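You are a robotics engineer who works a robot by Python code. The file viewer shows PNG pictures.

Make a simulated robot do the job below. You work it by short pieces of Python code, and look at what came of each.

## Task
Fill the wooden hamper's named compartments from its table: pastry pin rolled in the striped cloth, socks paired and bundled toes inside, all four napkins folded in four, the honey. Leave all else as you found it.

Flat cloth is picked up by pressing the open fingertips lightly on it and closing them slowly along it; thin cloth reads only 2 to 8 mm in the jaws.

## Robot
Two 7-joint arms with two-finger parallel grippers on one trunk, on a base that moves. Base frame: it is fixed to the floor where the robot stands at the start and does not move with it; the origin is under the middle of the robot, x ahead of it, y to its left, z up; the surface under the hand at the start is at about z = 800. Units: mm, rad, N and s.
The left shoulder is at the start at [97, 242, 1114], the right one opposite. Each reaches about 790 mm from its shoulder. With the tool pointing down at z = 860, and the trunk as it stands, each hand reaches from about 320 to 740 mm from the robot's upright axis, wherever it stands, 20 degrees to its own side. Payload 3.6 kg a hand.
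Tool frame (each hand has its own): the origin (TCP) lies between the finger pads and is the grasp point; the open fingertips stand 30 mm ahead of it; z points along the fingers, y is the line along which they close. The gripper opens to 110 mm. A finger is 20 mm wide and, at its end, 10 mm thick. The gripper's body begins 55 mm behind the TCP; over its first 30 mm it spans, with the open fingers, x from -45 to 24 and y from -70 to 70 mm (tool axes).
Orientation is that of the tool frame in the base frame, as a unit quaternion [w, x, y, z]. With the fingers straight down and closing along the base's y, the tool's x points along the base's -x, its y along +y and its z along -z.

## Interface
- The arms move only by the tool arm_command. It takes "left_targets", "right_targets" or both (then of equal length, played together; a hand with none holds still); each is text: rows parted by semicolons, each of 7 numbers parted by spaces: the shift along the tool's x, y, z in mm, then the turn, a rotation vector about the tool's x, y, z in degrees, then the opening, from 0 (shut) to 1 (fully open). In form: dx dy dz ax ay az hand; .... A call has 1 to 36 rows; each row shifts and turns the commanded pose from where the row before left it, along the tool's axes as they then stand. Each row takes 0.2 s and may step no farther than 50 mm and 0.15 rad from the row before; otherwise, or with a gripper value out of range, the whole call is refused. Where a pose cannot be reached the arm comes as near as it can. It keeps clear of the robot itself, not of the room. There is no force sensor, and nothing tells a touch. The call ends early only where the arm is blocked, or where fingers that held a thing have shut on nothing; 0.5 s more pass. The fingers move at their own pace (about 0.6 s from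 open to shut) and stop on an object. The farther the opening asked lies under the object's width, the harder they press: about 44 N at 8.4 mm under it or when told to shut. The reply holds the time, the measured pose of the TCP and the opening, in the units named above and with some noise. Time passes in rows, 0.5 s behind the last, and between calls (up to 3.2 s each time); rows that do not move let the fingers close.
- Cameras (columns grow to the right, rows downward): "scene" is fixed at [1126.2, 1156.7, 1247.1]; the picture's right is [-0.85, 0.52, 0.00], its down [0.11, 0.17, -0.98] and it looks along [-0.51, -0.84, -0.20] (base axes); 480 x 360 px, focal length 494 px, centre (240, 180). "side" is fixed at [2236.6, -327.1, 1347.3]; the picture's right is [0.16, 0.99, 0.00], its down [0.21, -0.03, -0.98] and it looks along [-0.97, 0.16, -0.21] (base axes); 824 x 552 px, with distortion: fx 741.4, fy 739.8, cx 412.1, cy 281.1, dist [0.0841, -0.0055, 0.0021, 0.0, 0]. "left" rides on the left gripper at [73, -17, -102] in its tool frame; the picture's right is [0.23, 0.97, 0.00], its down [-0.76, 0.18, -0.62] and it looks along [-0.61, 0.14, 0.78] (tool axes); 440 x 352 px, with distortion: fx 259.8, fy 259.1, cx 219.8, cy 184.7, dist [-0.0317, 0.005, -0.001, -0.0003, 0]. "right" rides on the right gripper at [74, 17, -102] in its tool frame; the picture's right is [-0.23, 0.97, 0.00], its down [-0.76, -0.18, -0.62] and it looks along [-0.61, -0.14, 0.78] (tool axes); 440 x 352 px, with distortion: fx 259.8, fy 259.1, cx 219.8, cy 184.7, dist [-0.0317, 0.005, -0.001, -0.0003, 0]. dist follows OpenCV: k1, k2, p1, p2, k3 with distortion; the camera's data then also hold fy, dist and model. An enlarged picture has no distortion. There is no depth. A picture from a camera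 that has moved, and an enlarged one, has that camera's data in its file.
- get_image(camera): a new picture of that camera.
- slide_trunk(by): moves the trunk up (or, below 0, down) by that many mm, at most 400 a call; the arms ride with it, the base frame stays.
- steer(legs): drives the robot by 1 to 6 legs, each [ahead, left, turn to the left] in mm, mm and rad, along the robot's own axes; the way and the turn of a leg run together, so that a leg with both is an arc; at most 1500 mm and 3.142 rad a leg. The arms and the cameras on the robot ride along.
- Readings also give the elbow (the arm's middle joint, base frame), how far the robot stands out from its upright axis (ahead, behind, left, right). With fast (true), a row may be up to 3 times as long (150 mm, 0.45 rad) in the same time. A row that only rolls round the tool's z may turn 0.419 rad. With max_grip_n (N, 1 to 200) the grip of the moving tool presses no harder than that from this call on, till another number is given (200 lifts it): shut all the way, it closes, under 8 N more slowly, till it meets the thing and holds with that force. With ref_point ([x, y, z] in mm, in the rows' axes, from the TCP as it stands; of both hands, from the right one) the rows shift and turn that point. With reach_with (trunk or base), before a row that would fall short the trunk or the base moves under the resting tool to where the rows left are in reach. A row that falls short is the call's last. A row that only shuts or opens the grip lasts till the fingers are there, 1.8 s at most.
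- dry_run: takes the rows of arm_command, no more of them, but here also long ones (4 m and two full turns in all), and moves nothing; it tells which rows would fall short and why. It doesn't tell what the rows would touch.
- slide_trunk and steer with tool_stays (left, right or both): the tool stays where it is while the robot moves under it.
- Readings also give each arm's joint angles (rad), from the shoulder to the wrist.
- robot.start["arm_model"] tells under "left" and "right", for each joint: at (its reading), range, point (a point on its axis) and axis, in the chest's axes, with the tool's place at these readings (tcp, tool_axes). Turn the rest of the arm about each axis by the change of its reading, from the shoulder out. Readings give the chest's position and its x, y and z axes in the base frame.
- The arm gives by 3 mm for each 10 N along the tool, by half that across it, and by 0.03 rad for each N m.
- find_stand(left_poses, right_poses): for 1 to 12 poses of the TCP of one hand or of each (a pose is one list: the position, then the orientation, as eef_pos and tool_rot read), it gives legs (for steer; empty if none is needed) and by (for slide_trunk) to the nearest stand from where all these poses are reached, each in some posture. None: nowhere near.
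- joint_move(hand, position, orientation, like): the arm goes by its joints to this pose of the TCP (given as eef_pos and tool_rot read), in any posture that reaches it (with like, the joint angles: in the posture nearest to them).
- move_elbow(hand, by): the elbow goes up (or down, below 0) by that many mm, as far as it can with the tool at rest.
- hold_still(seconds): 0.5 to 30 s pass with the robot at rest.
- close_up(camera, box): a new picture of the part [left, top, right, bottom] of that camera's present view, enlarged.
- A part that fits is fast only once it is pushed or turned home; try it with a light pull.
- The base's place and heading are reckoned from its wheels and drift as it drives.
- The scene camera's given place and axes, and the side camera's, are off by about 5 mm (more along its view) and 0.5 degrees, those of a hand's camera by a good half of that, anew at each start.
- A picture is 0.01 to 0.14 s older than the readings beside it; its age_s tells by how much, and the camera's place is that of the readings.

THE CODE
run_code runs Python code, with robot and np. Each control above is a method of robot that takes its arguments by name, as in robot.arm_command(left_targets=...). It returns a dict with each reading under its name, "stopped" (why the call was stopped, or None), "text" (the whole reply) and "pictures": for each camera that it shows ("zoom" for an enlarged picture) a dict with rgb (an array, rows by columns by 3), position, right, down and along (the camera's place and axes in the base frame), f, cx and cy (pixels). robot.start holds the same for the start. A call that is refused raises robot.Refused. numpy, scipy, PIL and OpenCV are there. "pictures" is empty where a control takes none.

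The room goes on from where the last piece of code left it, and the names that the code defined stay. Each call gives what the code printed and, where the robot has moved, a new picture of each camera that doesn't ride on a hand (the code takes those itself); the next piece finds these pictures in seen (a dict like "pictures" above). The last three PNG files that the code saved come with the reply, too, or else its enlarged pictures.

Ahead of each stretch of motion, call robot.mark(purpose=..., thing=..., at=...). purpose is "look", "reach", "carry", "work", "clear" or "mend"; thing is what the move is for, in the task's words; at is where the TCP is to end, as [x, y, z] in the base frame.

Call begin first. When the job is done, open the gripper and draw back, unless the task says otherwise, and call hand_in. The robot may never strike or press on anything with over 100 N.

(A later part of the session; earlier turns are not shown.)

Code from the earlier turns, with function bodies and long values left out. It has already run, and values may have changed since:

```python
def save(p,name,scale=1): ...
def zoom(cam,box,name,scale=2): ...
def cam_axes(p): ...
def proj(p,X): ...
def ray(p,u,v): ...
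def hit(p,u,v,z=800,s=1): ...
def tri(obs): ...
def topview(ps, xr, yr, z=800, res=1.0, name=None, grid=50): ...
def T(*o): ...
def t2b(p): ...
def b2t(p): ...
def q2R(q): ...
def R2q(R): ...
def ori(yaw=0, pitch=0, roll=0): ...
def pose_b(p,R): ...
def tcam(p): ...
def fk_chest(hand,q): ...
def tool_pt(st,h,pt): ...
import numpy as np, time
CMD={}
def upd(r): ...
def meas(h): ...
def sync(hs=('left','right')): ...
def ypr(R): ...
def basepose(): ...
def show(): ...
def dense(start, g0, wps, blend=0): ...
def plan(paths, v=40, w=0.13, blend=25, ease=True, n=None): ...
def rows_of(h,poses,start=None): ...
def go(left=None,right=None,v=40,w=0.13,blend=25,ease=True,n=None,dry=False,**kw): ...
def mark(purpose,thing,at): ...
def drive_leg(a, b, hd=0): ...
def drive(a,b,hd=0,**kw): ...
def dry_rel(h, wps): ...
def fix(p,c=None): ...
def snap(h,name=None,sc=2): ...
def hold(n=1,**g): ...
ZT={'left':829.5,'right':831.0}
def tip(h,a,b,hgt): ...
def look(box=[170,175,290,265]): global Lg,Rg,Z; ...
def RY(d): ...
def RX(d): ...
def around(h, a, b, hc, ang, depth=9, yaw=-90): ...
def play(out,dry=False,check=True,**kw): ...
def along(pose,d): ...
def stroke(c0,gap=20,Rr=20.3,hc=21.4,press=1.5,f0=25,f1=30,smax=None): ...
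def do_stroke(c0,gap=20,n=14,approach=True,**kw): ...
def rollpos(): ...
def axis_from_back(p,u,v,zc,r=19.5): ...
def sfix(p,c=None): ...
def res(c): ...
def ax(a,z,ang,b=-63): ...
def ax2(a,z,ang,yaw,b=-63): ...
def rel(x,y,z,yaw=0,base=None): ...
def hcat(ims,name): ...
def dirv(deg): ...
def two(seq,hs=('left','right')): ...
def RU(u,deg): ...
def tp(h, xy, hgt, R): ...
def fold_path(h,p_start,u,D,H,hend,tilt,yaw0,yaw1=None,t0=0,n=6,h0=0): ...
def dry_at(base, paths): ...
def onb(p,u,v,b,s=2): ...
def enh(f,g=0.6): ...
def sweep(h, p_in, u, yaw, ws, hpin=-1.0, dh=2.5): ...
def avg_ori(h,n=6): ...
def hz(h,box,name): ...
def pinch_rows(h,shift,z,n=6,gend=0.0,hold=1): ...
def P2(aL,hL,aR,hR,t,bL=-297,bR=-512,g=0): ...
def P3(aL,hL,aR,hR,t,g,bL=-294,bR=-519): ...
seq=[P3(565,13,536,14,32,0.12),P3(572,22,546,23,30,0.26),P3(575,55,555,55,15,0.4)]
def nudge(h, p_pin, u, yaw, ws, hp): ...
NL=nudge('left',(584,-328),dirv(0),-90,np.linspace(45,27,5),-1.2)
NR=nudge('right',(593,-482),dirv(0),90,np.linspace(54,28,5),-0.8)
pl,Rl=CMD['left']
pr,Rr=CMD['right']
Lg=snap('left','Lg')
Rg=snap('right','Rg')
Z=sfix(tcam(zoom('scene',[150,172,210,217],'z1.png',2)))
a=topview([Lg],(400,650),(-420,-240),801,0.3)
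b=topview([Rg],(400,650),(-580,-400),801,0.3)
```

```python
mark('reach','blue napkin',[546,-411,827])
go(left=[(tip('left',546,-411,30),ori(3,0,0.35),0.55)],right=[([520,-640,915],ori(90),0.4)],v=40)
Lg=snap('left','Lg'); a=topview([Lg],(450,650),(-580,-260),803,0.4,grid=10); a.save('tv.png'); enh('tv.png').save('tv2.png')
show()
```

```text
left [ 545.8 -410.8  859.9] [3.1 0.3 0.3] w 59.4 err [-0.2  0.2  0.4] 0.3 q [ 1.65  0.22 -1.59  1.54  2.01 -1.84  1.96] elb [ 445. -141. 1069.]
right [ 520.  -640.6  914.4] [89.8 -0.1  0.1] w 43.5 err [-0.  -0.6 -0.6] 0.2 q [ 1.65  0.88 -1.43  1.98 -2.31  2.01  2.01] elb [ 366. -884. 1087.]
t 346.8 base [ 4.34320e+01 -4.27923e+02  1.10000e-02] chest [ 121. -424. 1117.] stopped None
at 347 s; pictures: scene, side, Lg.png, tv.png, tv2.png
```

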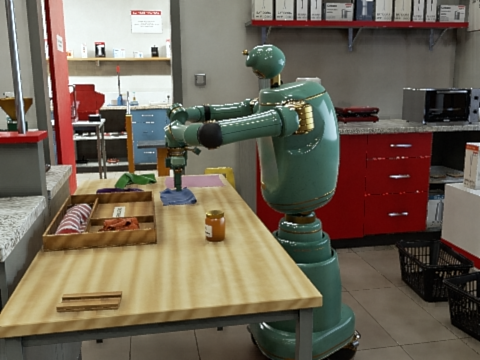

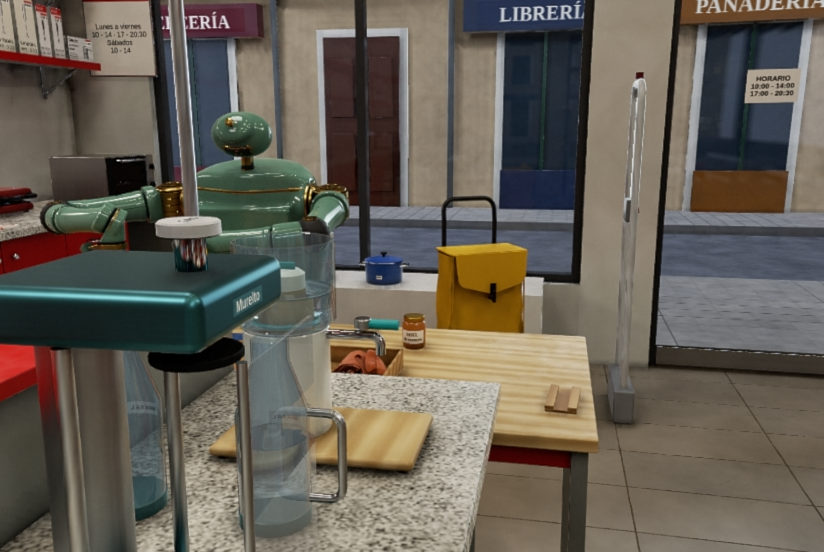

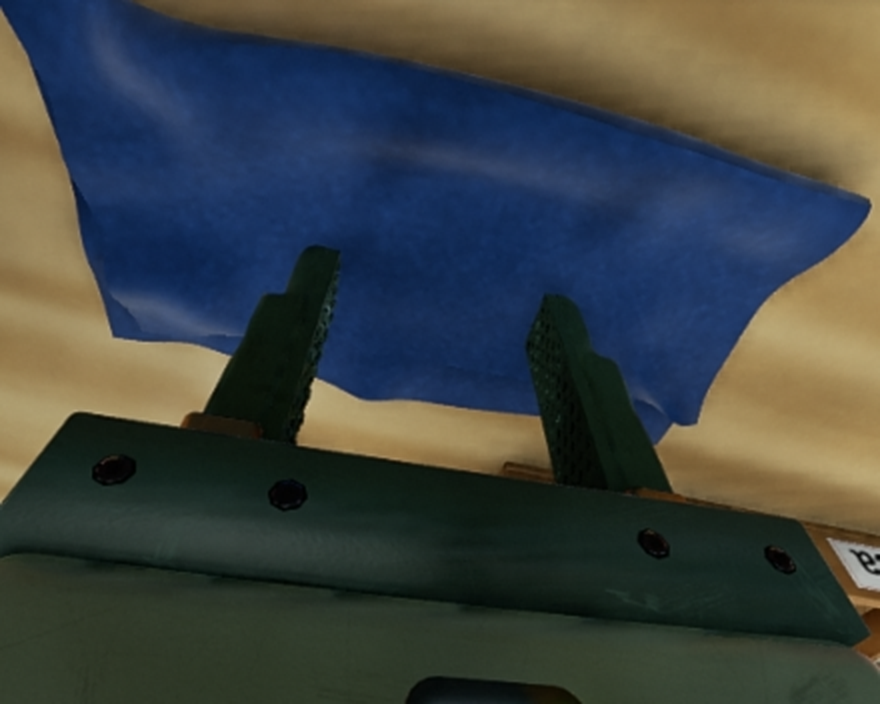

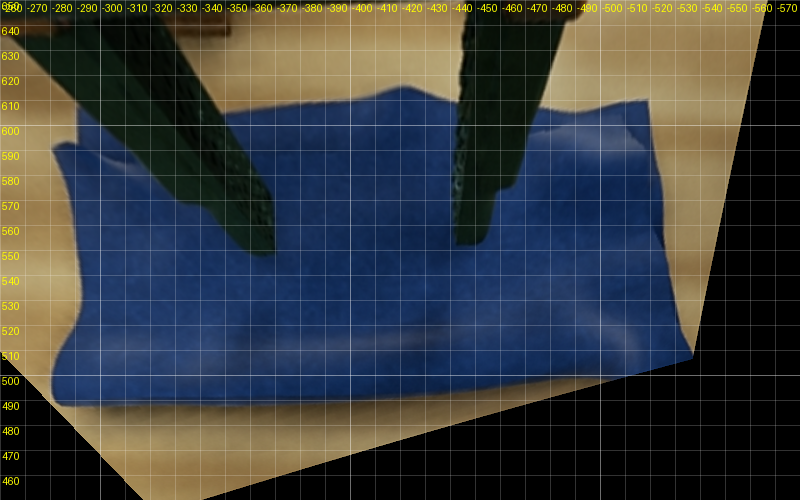

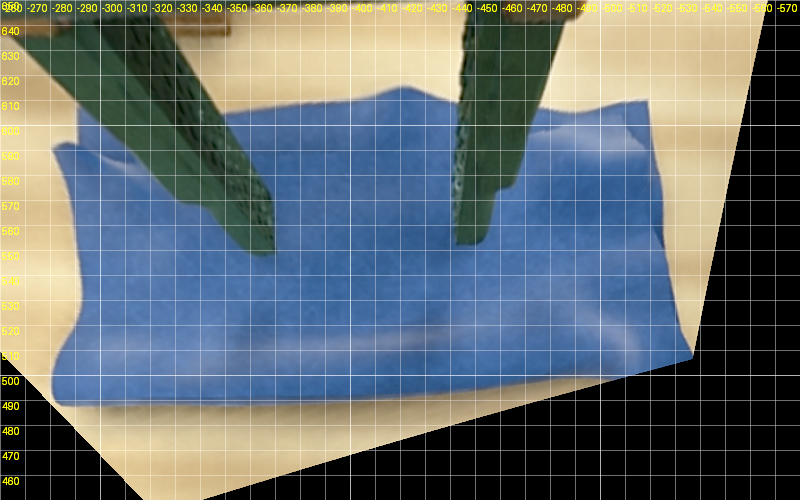

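```python
go(left=[(tip('left',546,-409.5,8),None,None),(tip('left',546,-409.5,-3.4),None,None)],v=20,blend=3)
show()
mark('work','blue napkin',[546,-409.5,826])
play({'left':pinch_rows('left',(0,0),ZT['left']-3.4,n=11)})
show()
Lg=snap('left','Lg')
Z=sfix(tcam(zoom('scene',[155,175,205,212],'z1.png',2)))
hcat([enh('Lg.png'),enh('z1.png',0.7)],'h.png')
```

```text
left [ 546.1 -409.4  830.4] [2.9 0.4 0.6] w 59.4 err [0.1 0.1 4.3] 0.5 q [ 1.59  0.21 -1.6   1.51  1.94 -1.8   1.92] elb [ 441. -143. 1051.]
right [ 519.5 -640.6  914.7] [89.8 -0.3  0. ] w 43.5 err [-0.5 -0.6 -0.3] 0.3 q [ 1.65  0.88 -1.43  1.98 -2.31  2.01  2.01] elb [ 366. -884. 1087.]
t 347.8 base [ 4.34320e+01 -4.27923e+02  1.10000e-02] chest [ 120. -424. 1118.] stopped None
left [ 545.9 -410.4  830.3] [3.3 0.1 0.2] w 2.4 err [-0.1 -0.9  4.3] 0.3 q [ 1.59  0.21 -1.6   1.51  1.94 -1.8   1.92] elb [ 441. -142. 1050.]
right [ 519.6 -640.7  914.6] [89.8 -0.2  0.1] w 43.5 err [-0.4 -0.7 -0.4] 0.3 q [ 1.65  0.88 -1.43  1.98 -2.31  2.01  2.01] elb [ 366. -884. 1087.]
t 352.6 base [ 4.34320e+01 -4.27923e+02  1.10000e-02] chest [ 120. -424. 1117.] stopped None
at 353 s; pictures: scene, side, Lg.png, z1.png, h.png
```

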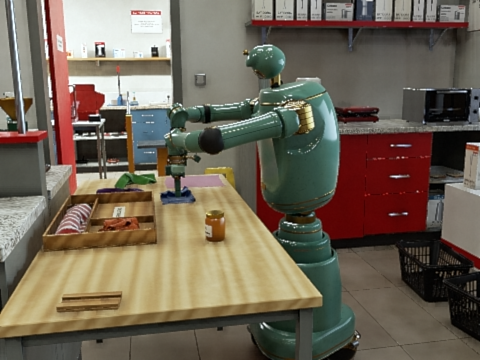

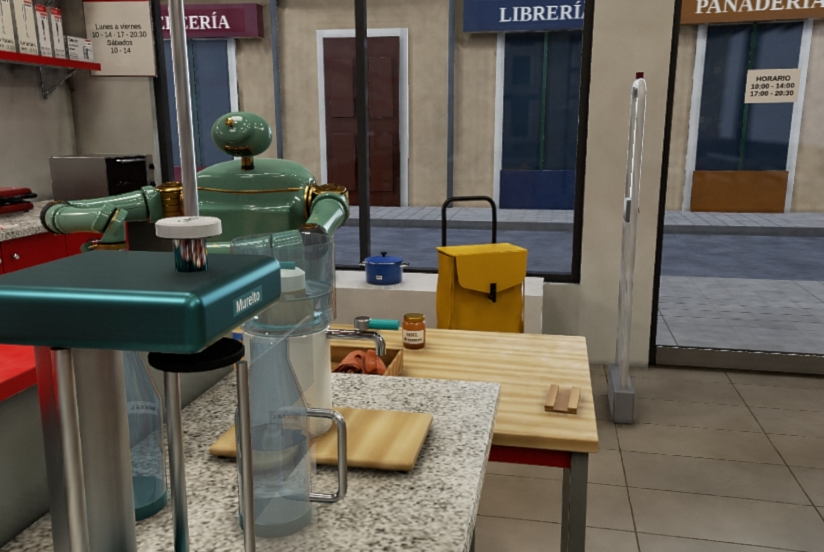

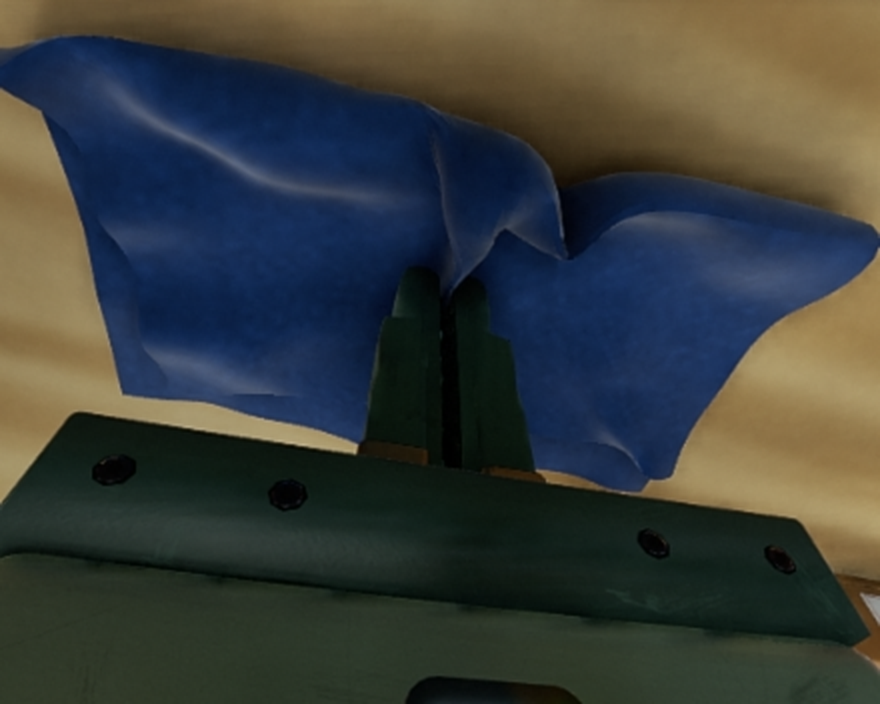

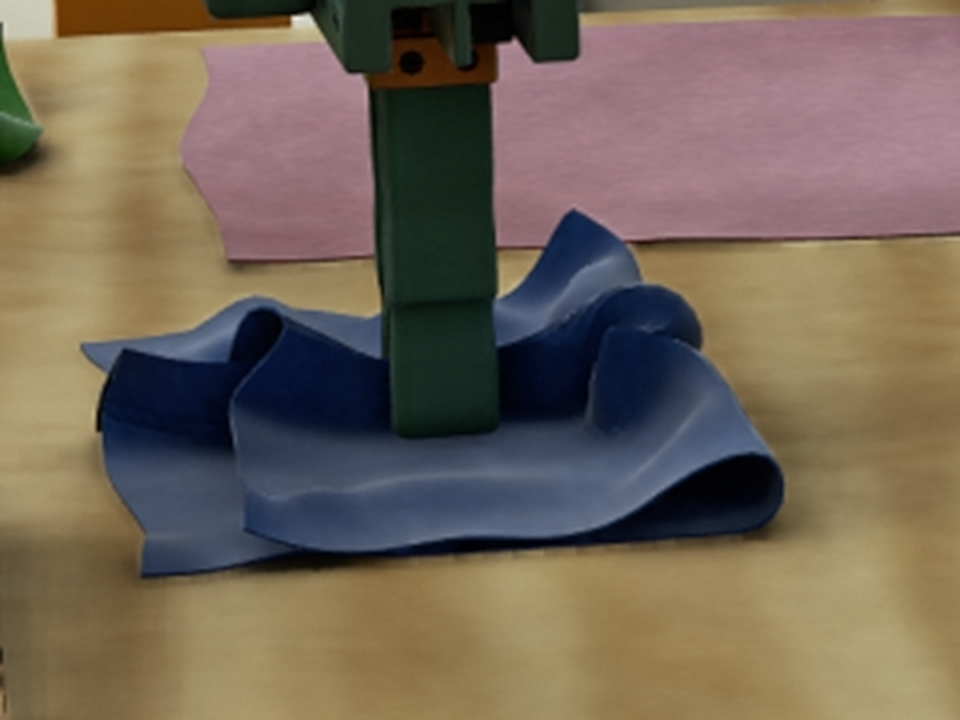

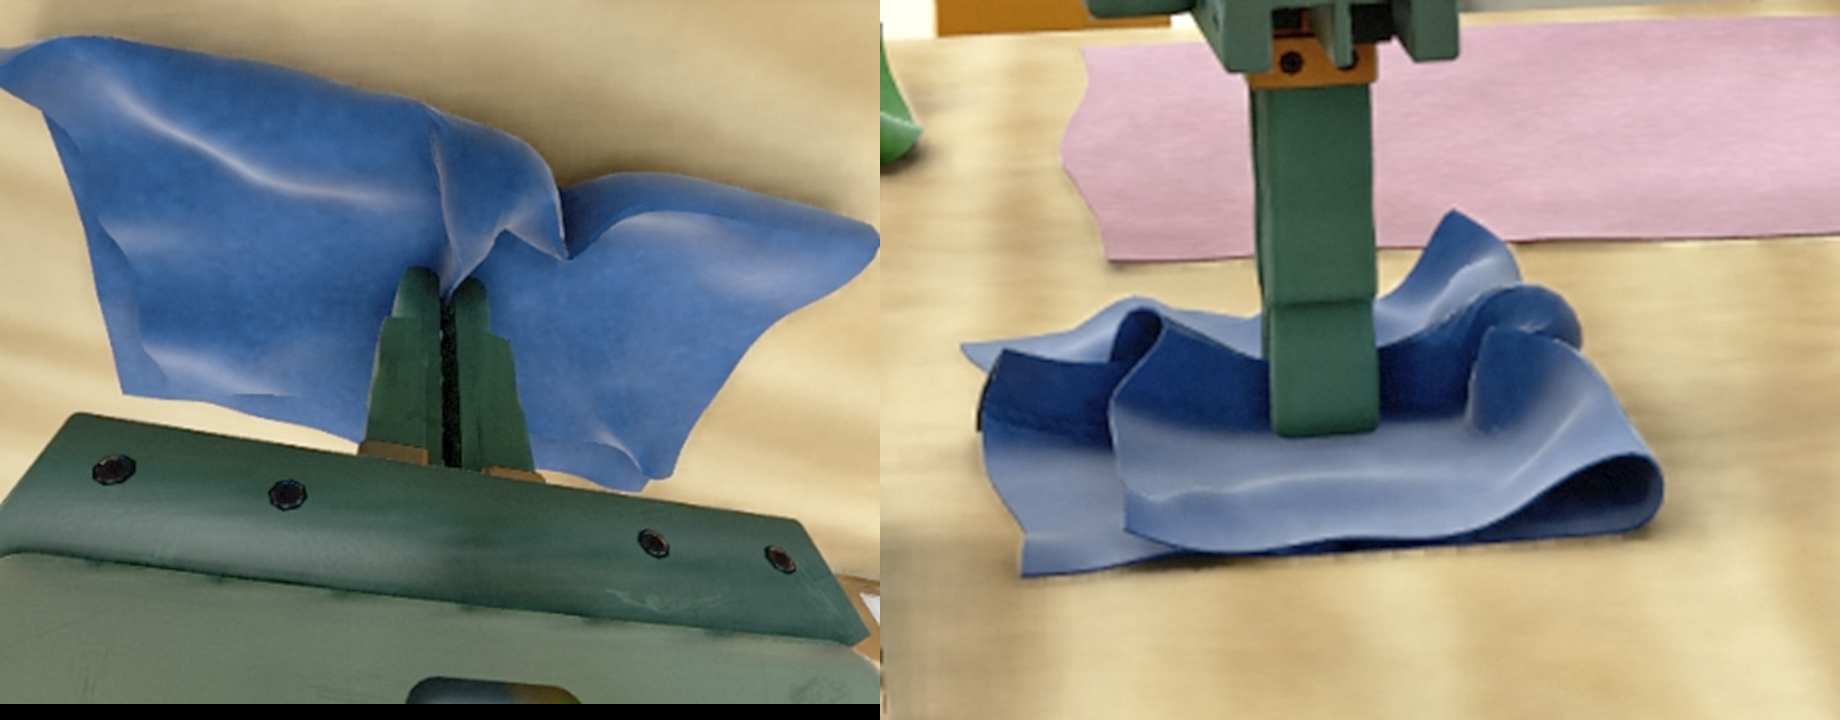

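```python
mark('carry','blue napkin',[550,-405,965])
go(left=[(tip('left',546,-409.5,55),ori(3),0)],v=20)
show()
Lg=snap('left','Lg')
Z=sfix(tcam(zoom('scene',[150,160,220,212],'z1.png',2)))
hcat([enh('Lg.png'),enh('z1.png',0.7)],'h.png')
```

```text
left [ 546.2 -409.5  885.6] [ 3.2  0.  -0.2] w 2.4 err [0.2 0.  1.1] 0.3 q [ 1.71  0.22 -1.58  1.56  2.08 -1.86  1.97] elb [ 446. -138. 1087.]
right [ 520.1 -640.6  914.4] [89.8 -0.2  0.1] w 43.5 err [ 0.1 -0.6 -0.6] 0.3 q [ 1.66  0.88 -1.43  1.98 -2.31  2.01  2.01] elb [ 366. -884. 1087.]
t 353.9 base [ 4.34320e+01 -4.27923e+02  1.10000e-02] chest [ 121. -424. 1117.] stopped None
at 354 s; pictures: scene, side, Lg.png, z1.png, h.png
```

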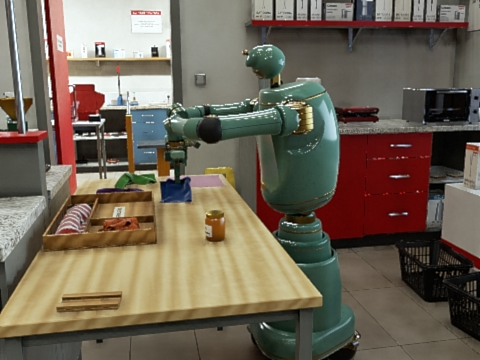

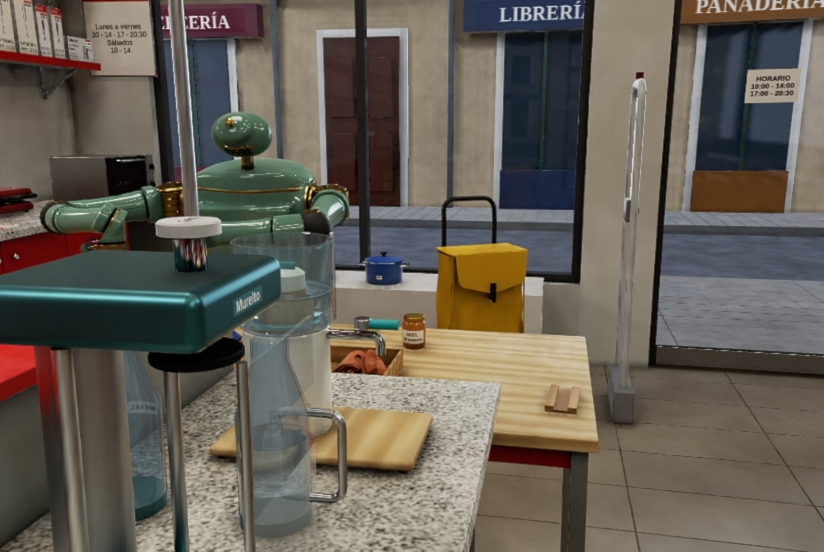

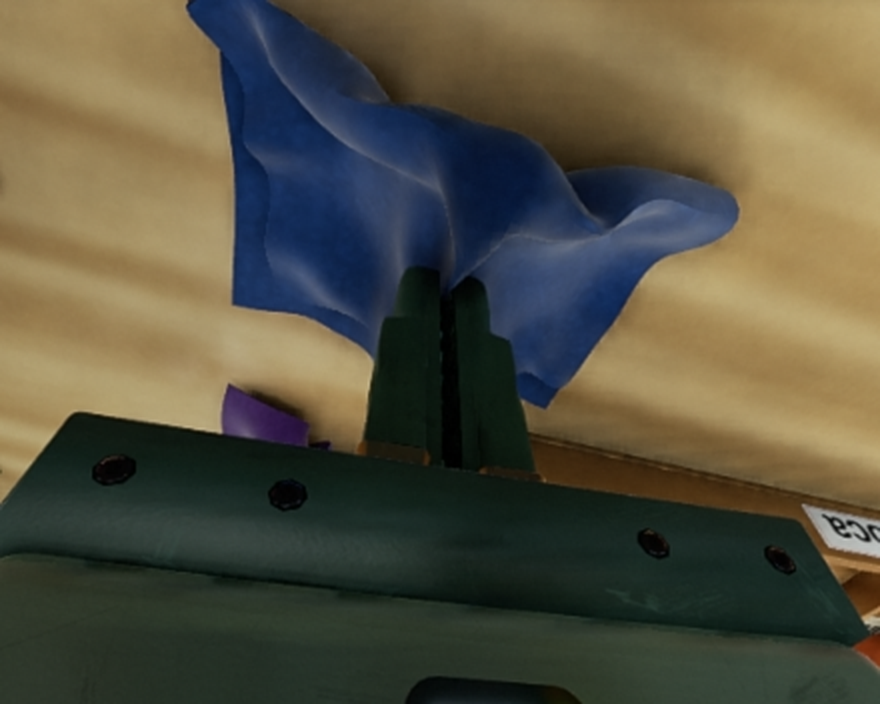

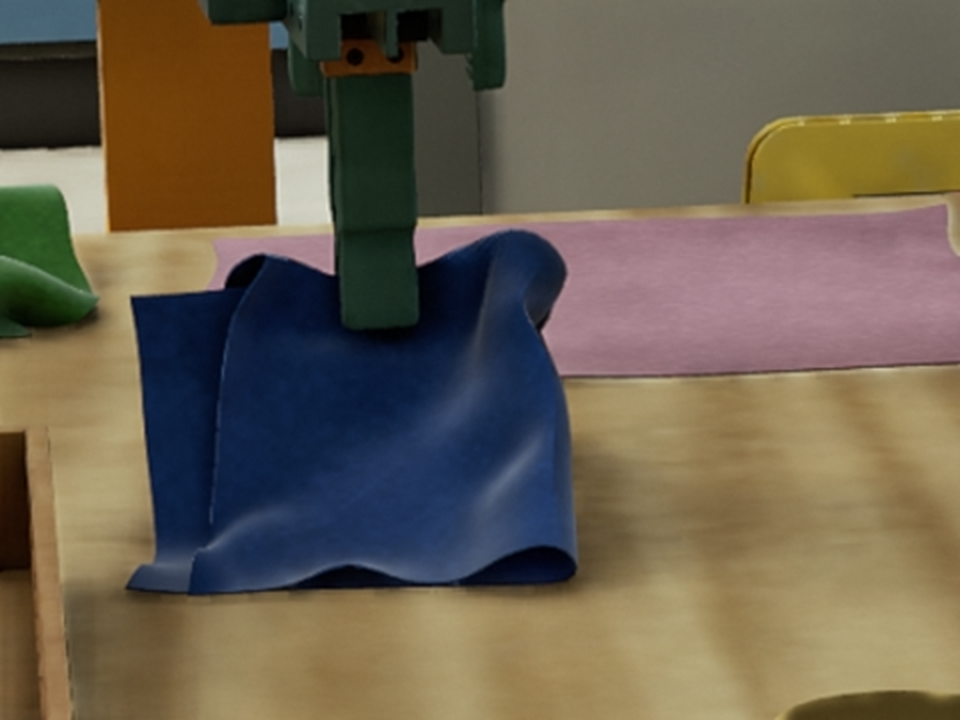

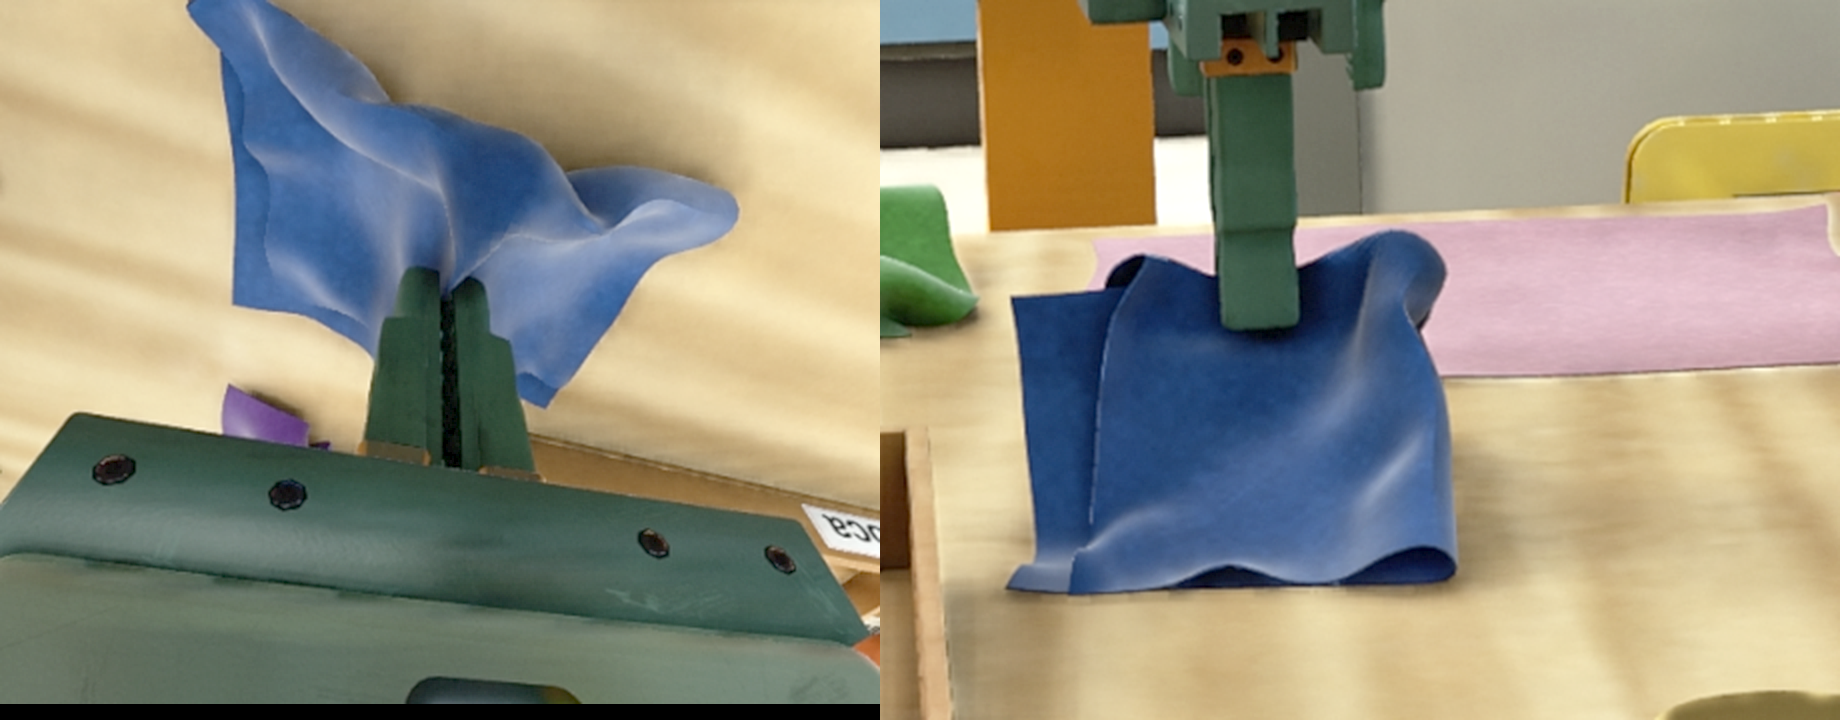

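```python
ub=dirv(90)
def LW(a,b,h,t,yaw=0,g=0,hand='left',u=ub,fw=0): return tp(hand,(a,b),h,RY(fw)*RU(u,t)*ori(yaw))+(g,)
carry=[LW(560,-400,165,0,2),LW(680,-330,172,0),LW(728,-295,150,3)]
lay=[LW(728,-268,112,6),LW(728,-195,88,12),LW(728,-135,48,18),LW(728,-97,15,22)]
print(go(left=carry+lay,dry=True))
mark('carry','blue napkin',[728,-86,842])
go(left=carry,v=36,blend=30)
show()
Lg=snap('left','Lg')
Z=sfix(tcam(zoom('scene',[90,150,190,225],'z1.png',2)))
hcat([enh('Lg.png'),enh('z1.png',0.7)],'h.png')
```

```text
16 rows: left hand would fall short: row 14, 15, 16 (row 14: the arm is stretched; short by 10.0 mm and 0.017 rad; the last pose is in reach with the trunk moved by -150.0 mm; )
False
left [ 727.3 -292.4  980.9] [ 0.   0.1 -3. ] w 2.4 err [-0.7  1.1  1.4] 0.1 q [ 1.85  0.   -1.38  0.39  2.17 -2.07  1.07] elb [ 449. -206. 1138.]
right [ 520.2 -640.4  914.4] [89.8 -0.2  0.1] w 43.5 err [ 0.2 -0.4 -0.6] 0.3 q [ 1.66  0.88 -1.43  1.98 -2.31  2.01  2.01] elb [ 366. -884. 1087.]
t 356.7 base [ 4.34320e+01 -4.27923e+02  1.10000e-02] chest [ 121. -424. 1117.] stopped None
at 357 s; pictures: scene, side, Lg.png, z1.png, h.png
```

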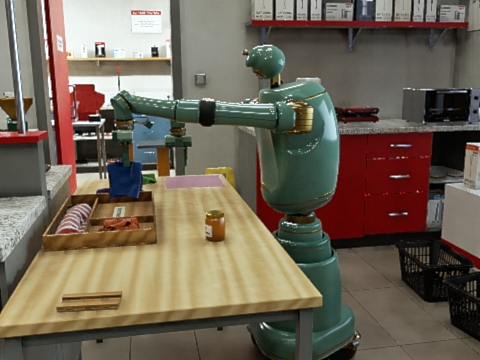

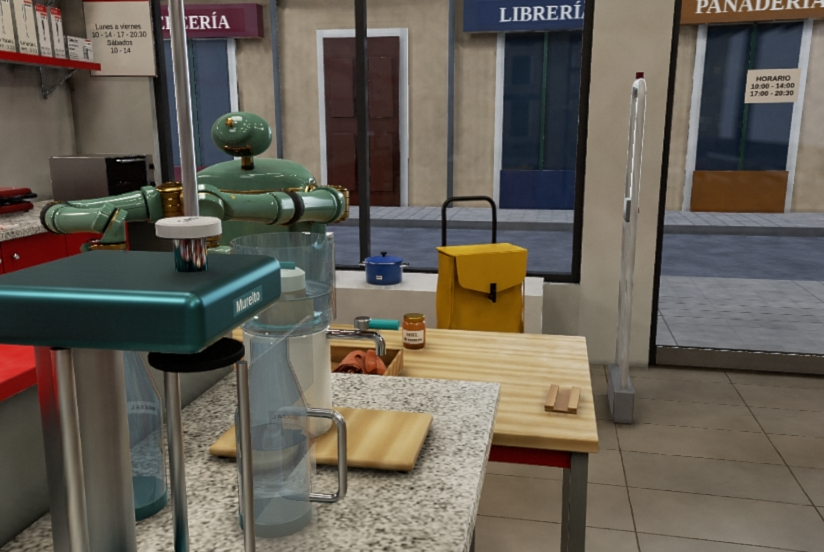

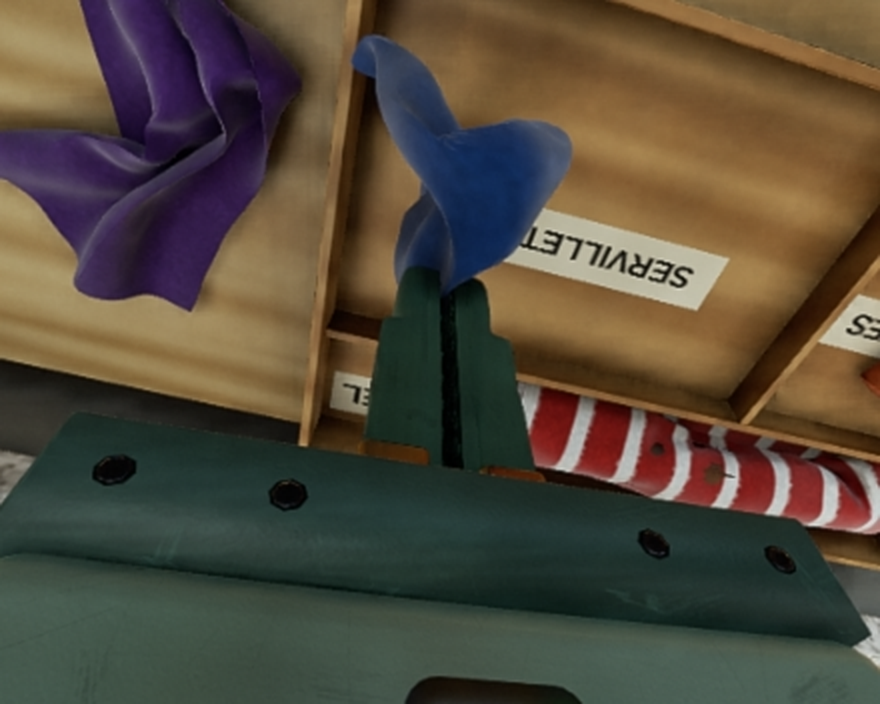

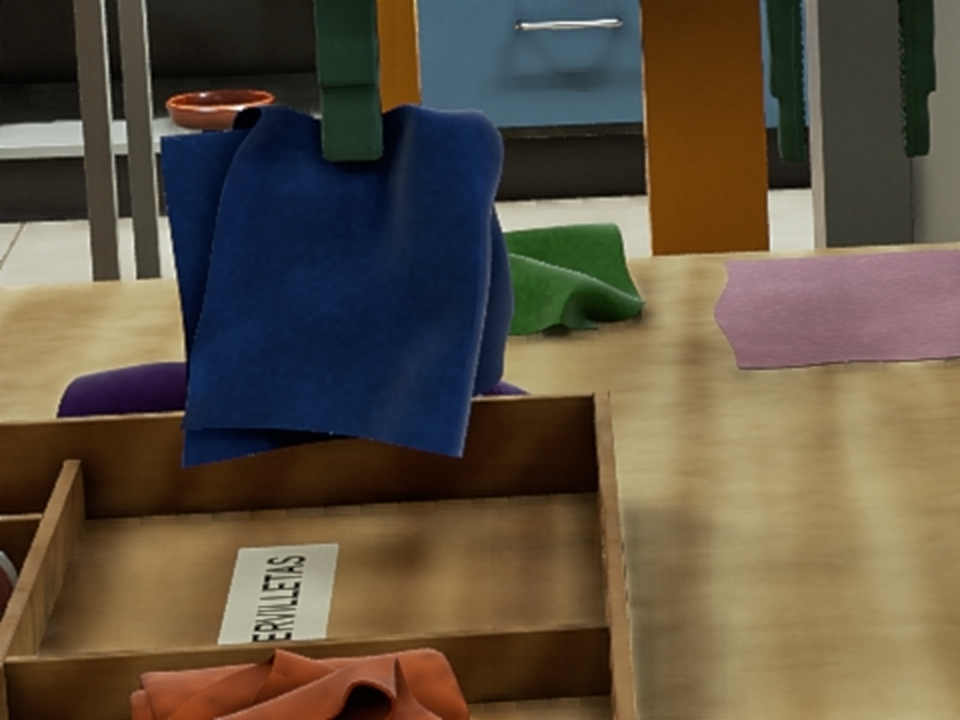

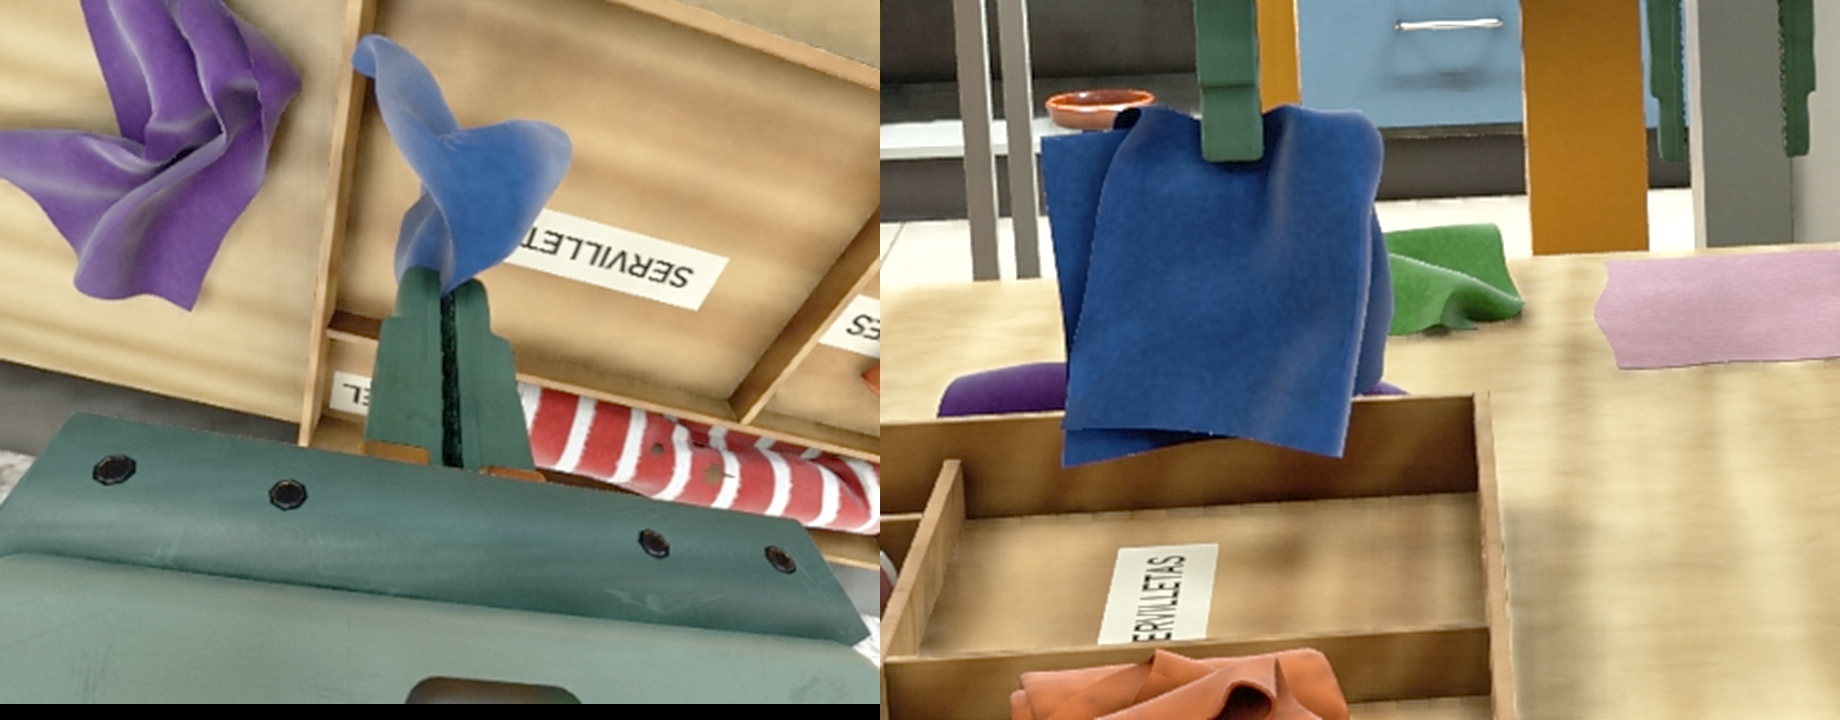

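```python
lay=[LW(729,-282,120,4,fw=-2),LW(730,-205,94,9,fw=-5),LW(730,-142,54,15,fw=-8),LW(730,-98,16,20,fw=-9)]
print(go(left=lay,dry=True))
go(left=lay,v=22,blend=20)
show()
Lg=snap('left','Lg')
Z=sfix(tcam(zoom('scene',[85,170,175,238],'z1.png',2)))
hcat([enh('Lg.png'),enh('z1.png',0.7)],'h.png')
```

```text
8 rows: every row is in reach
True
left [725.4 -87.8 844.2] [ -0.    9.2 -20. ] w 2.4 err [-0.2 -0.1  0.9] 0.2 q [ 1.5   0.54 -1.14  0.63  2.04 -1.64  0.45] elb [ 408.  -41. 1044.]
right [ 520.2 -640.5  914.3] [89.8 -0.2  0.1] w 43.5 err [ 0.2 -0.5 -0.7] 0.3 q [ 1.66  0.88 -1.43  1.98 -2.31  2.01  2.01] elb [ 366. -884. 1087.]
t 360.5 base [ 4.34320e+01 -4.27923e+02  1.10000e-02] chest [ 121. -424. 1117.] stopped None
at 360 s; pictures: scene, side, Lg.png, z1.png, h.png
```

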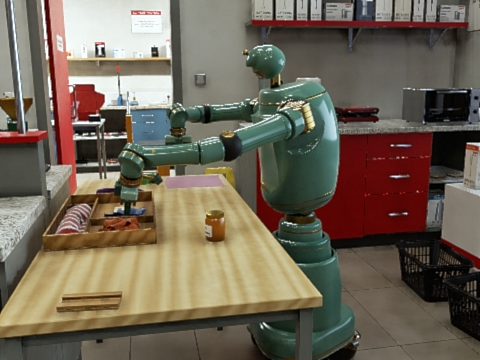

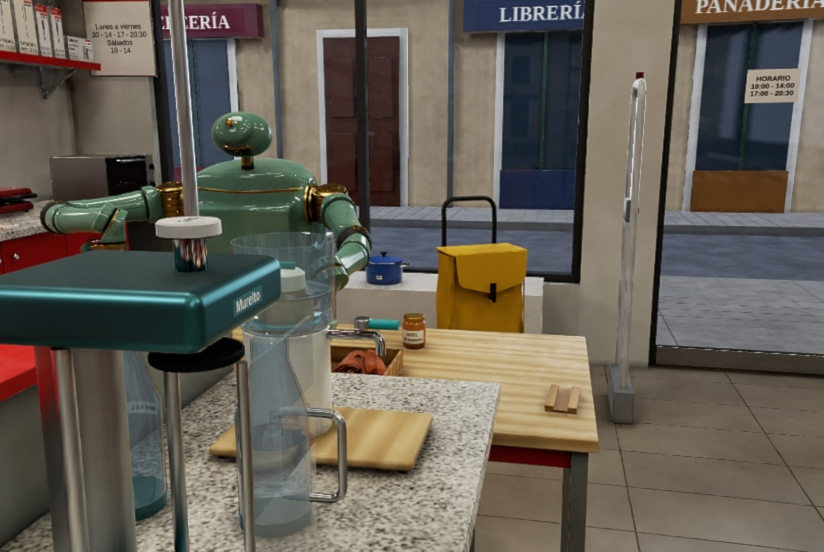

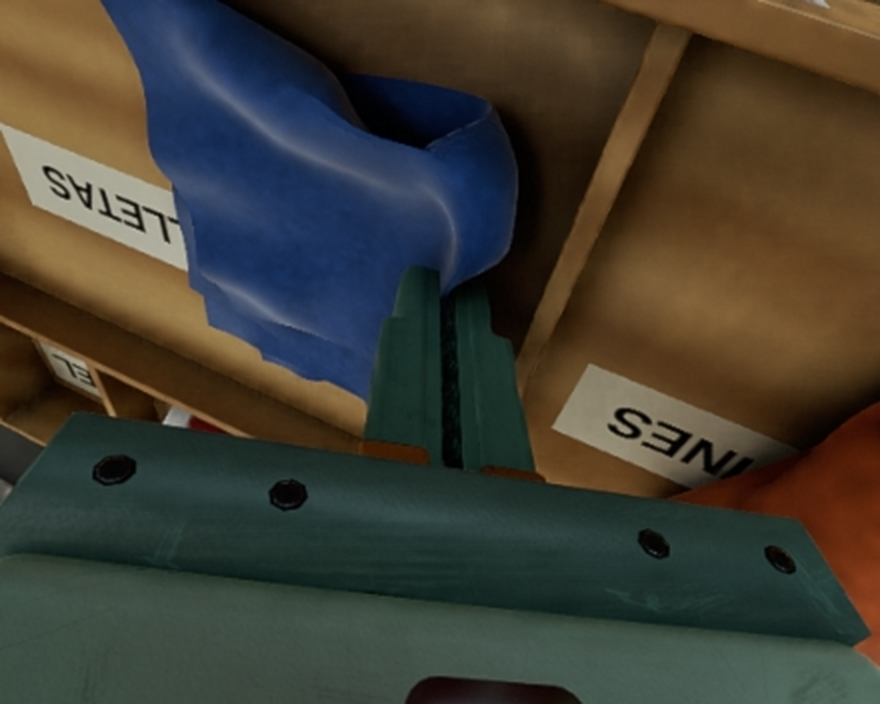

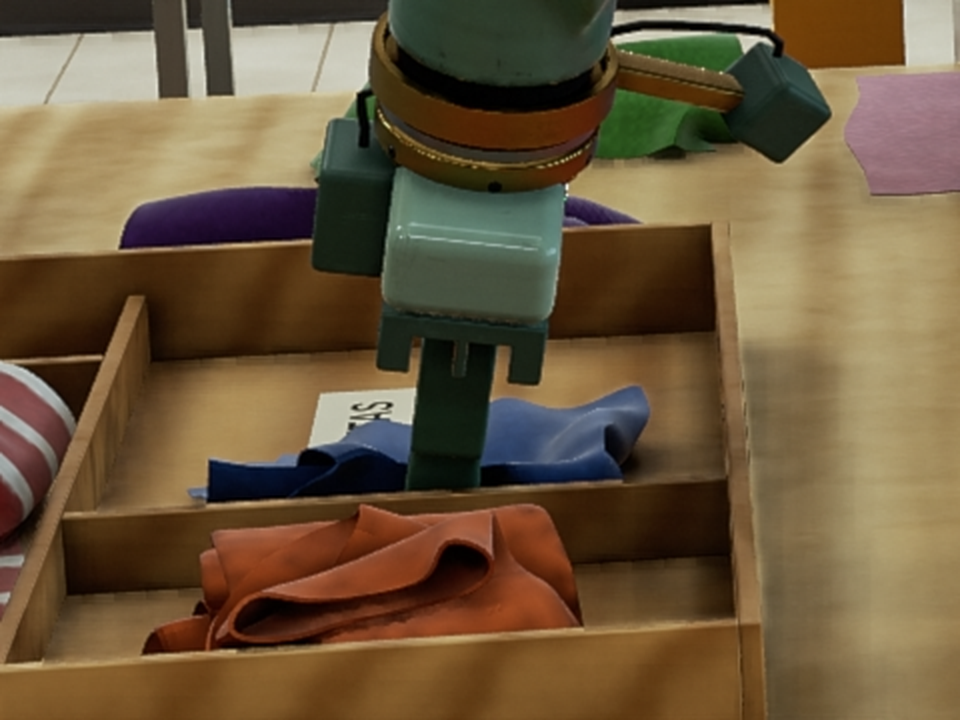

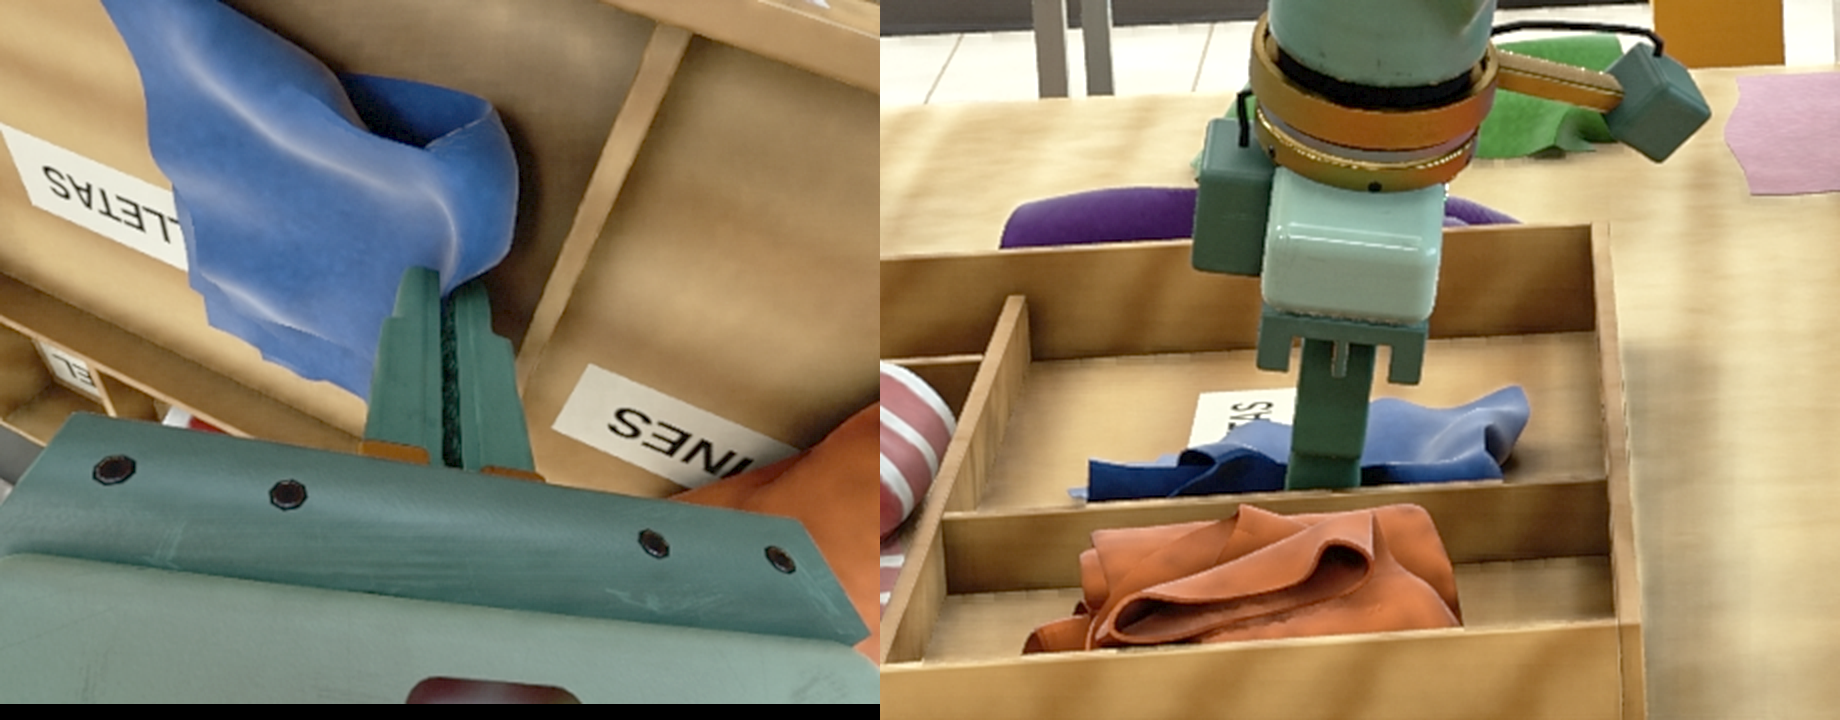

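```python
mark('clear','blue napkin',[700,-140,935])
go(left=[LW(730,-96,20,20,g=0.12,fw=-9),LW(730,-90,32,20,g=0.25,fw=-9),LW(722,-95,70,12,g=0.3,fw=-7),LW(690,-150,110,0,g=0.4,fw=0)],v=22,blend=8)
show()
Lg=snap('left','Lg')
Z=sfix(tcam(zoom('scene',[95,190,160,238],'z1.png',2)))
a=topview([Lg],(630,870),(-370,-30),812,0.4); a.save('tv.png')
hcat([enh('Lg.png'),enh('tv.png')],'h.png'); enh('z1.png',0.7).save('e1.png')
```

```text
left [ 689.9 -149.1  940. ] [ 0.2  0.1 -0.1] w 44.3 err [-0.1  0.9  0.5] 0.2 q [ 1.74  0.52 -1.4   1.01  2.15 -2.06  1.16] elb [ 420.  -47. 1104.]
right [ 520.  -640.3  914.4] [89.8 -0.2  0.1] w 43.5 err [-0.  -0.3 -0.6] 0.3 q [ 1.65  0.88 -1.43  1.98 -2.31  2.01  2.01] elb [ 366. -884. 1087.]
t 362.5 base [ 4.34320e+01 -4.27923e+02  1.10000e-02] chest [ 121. -424. 1117.] stopped None
at 362 s; pictures: scene, side, tv.png, h.png, e1.png
```

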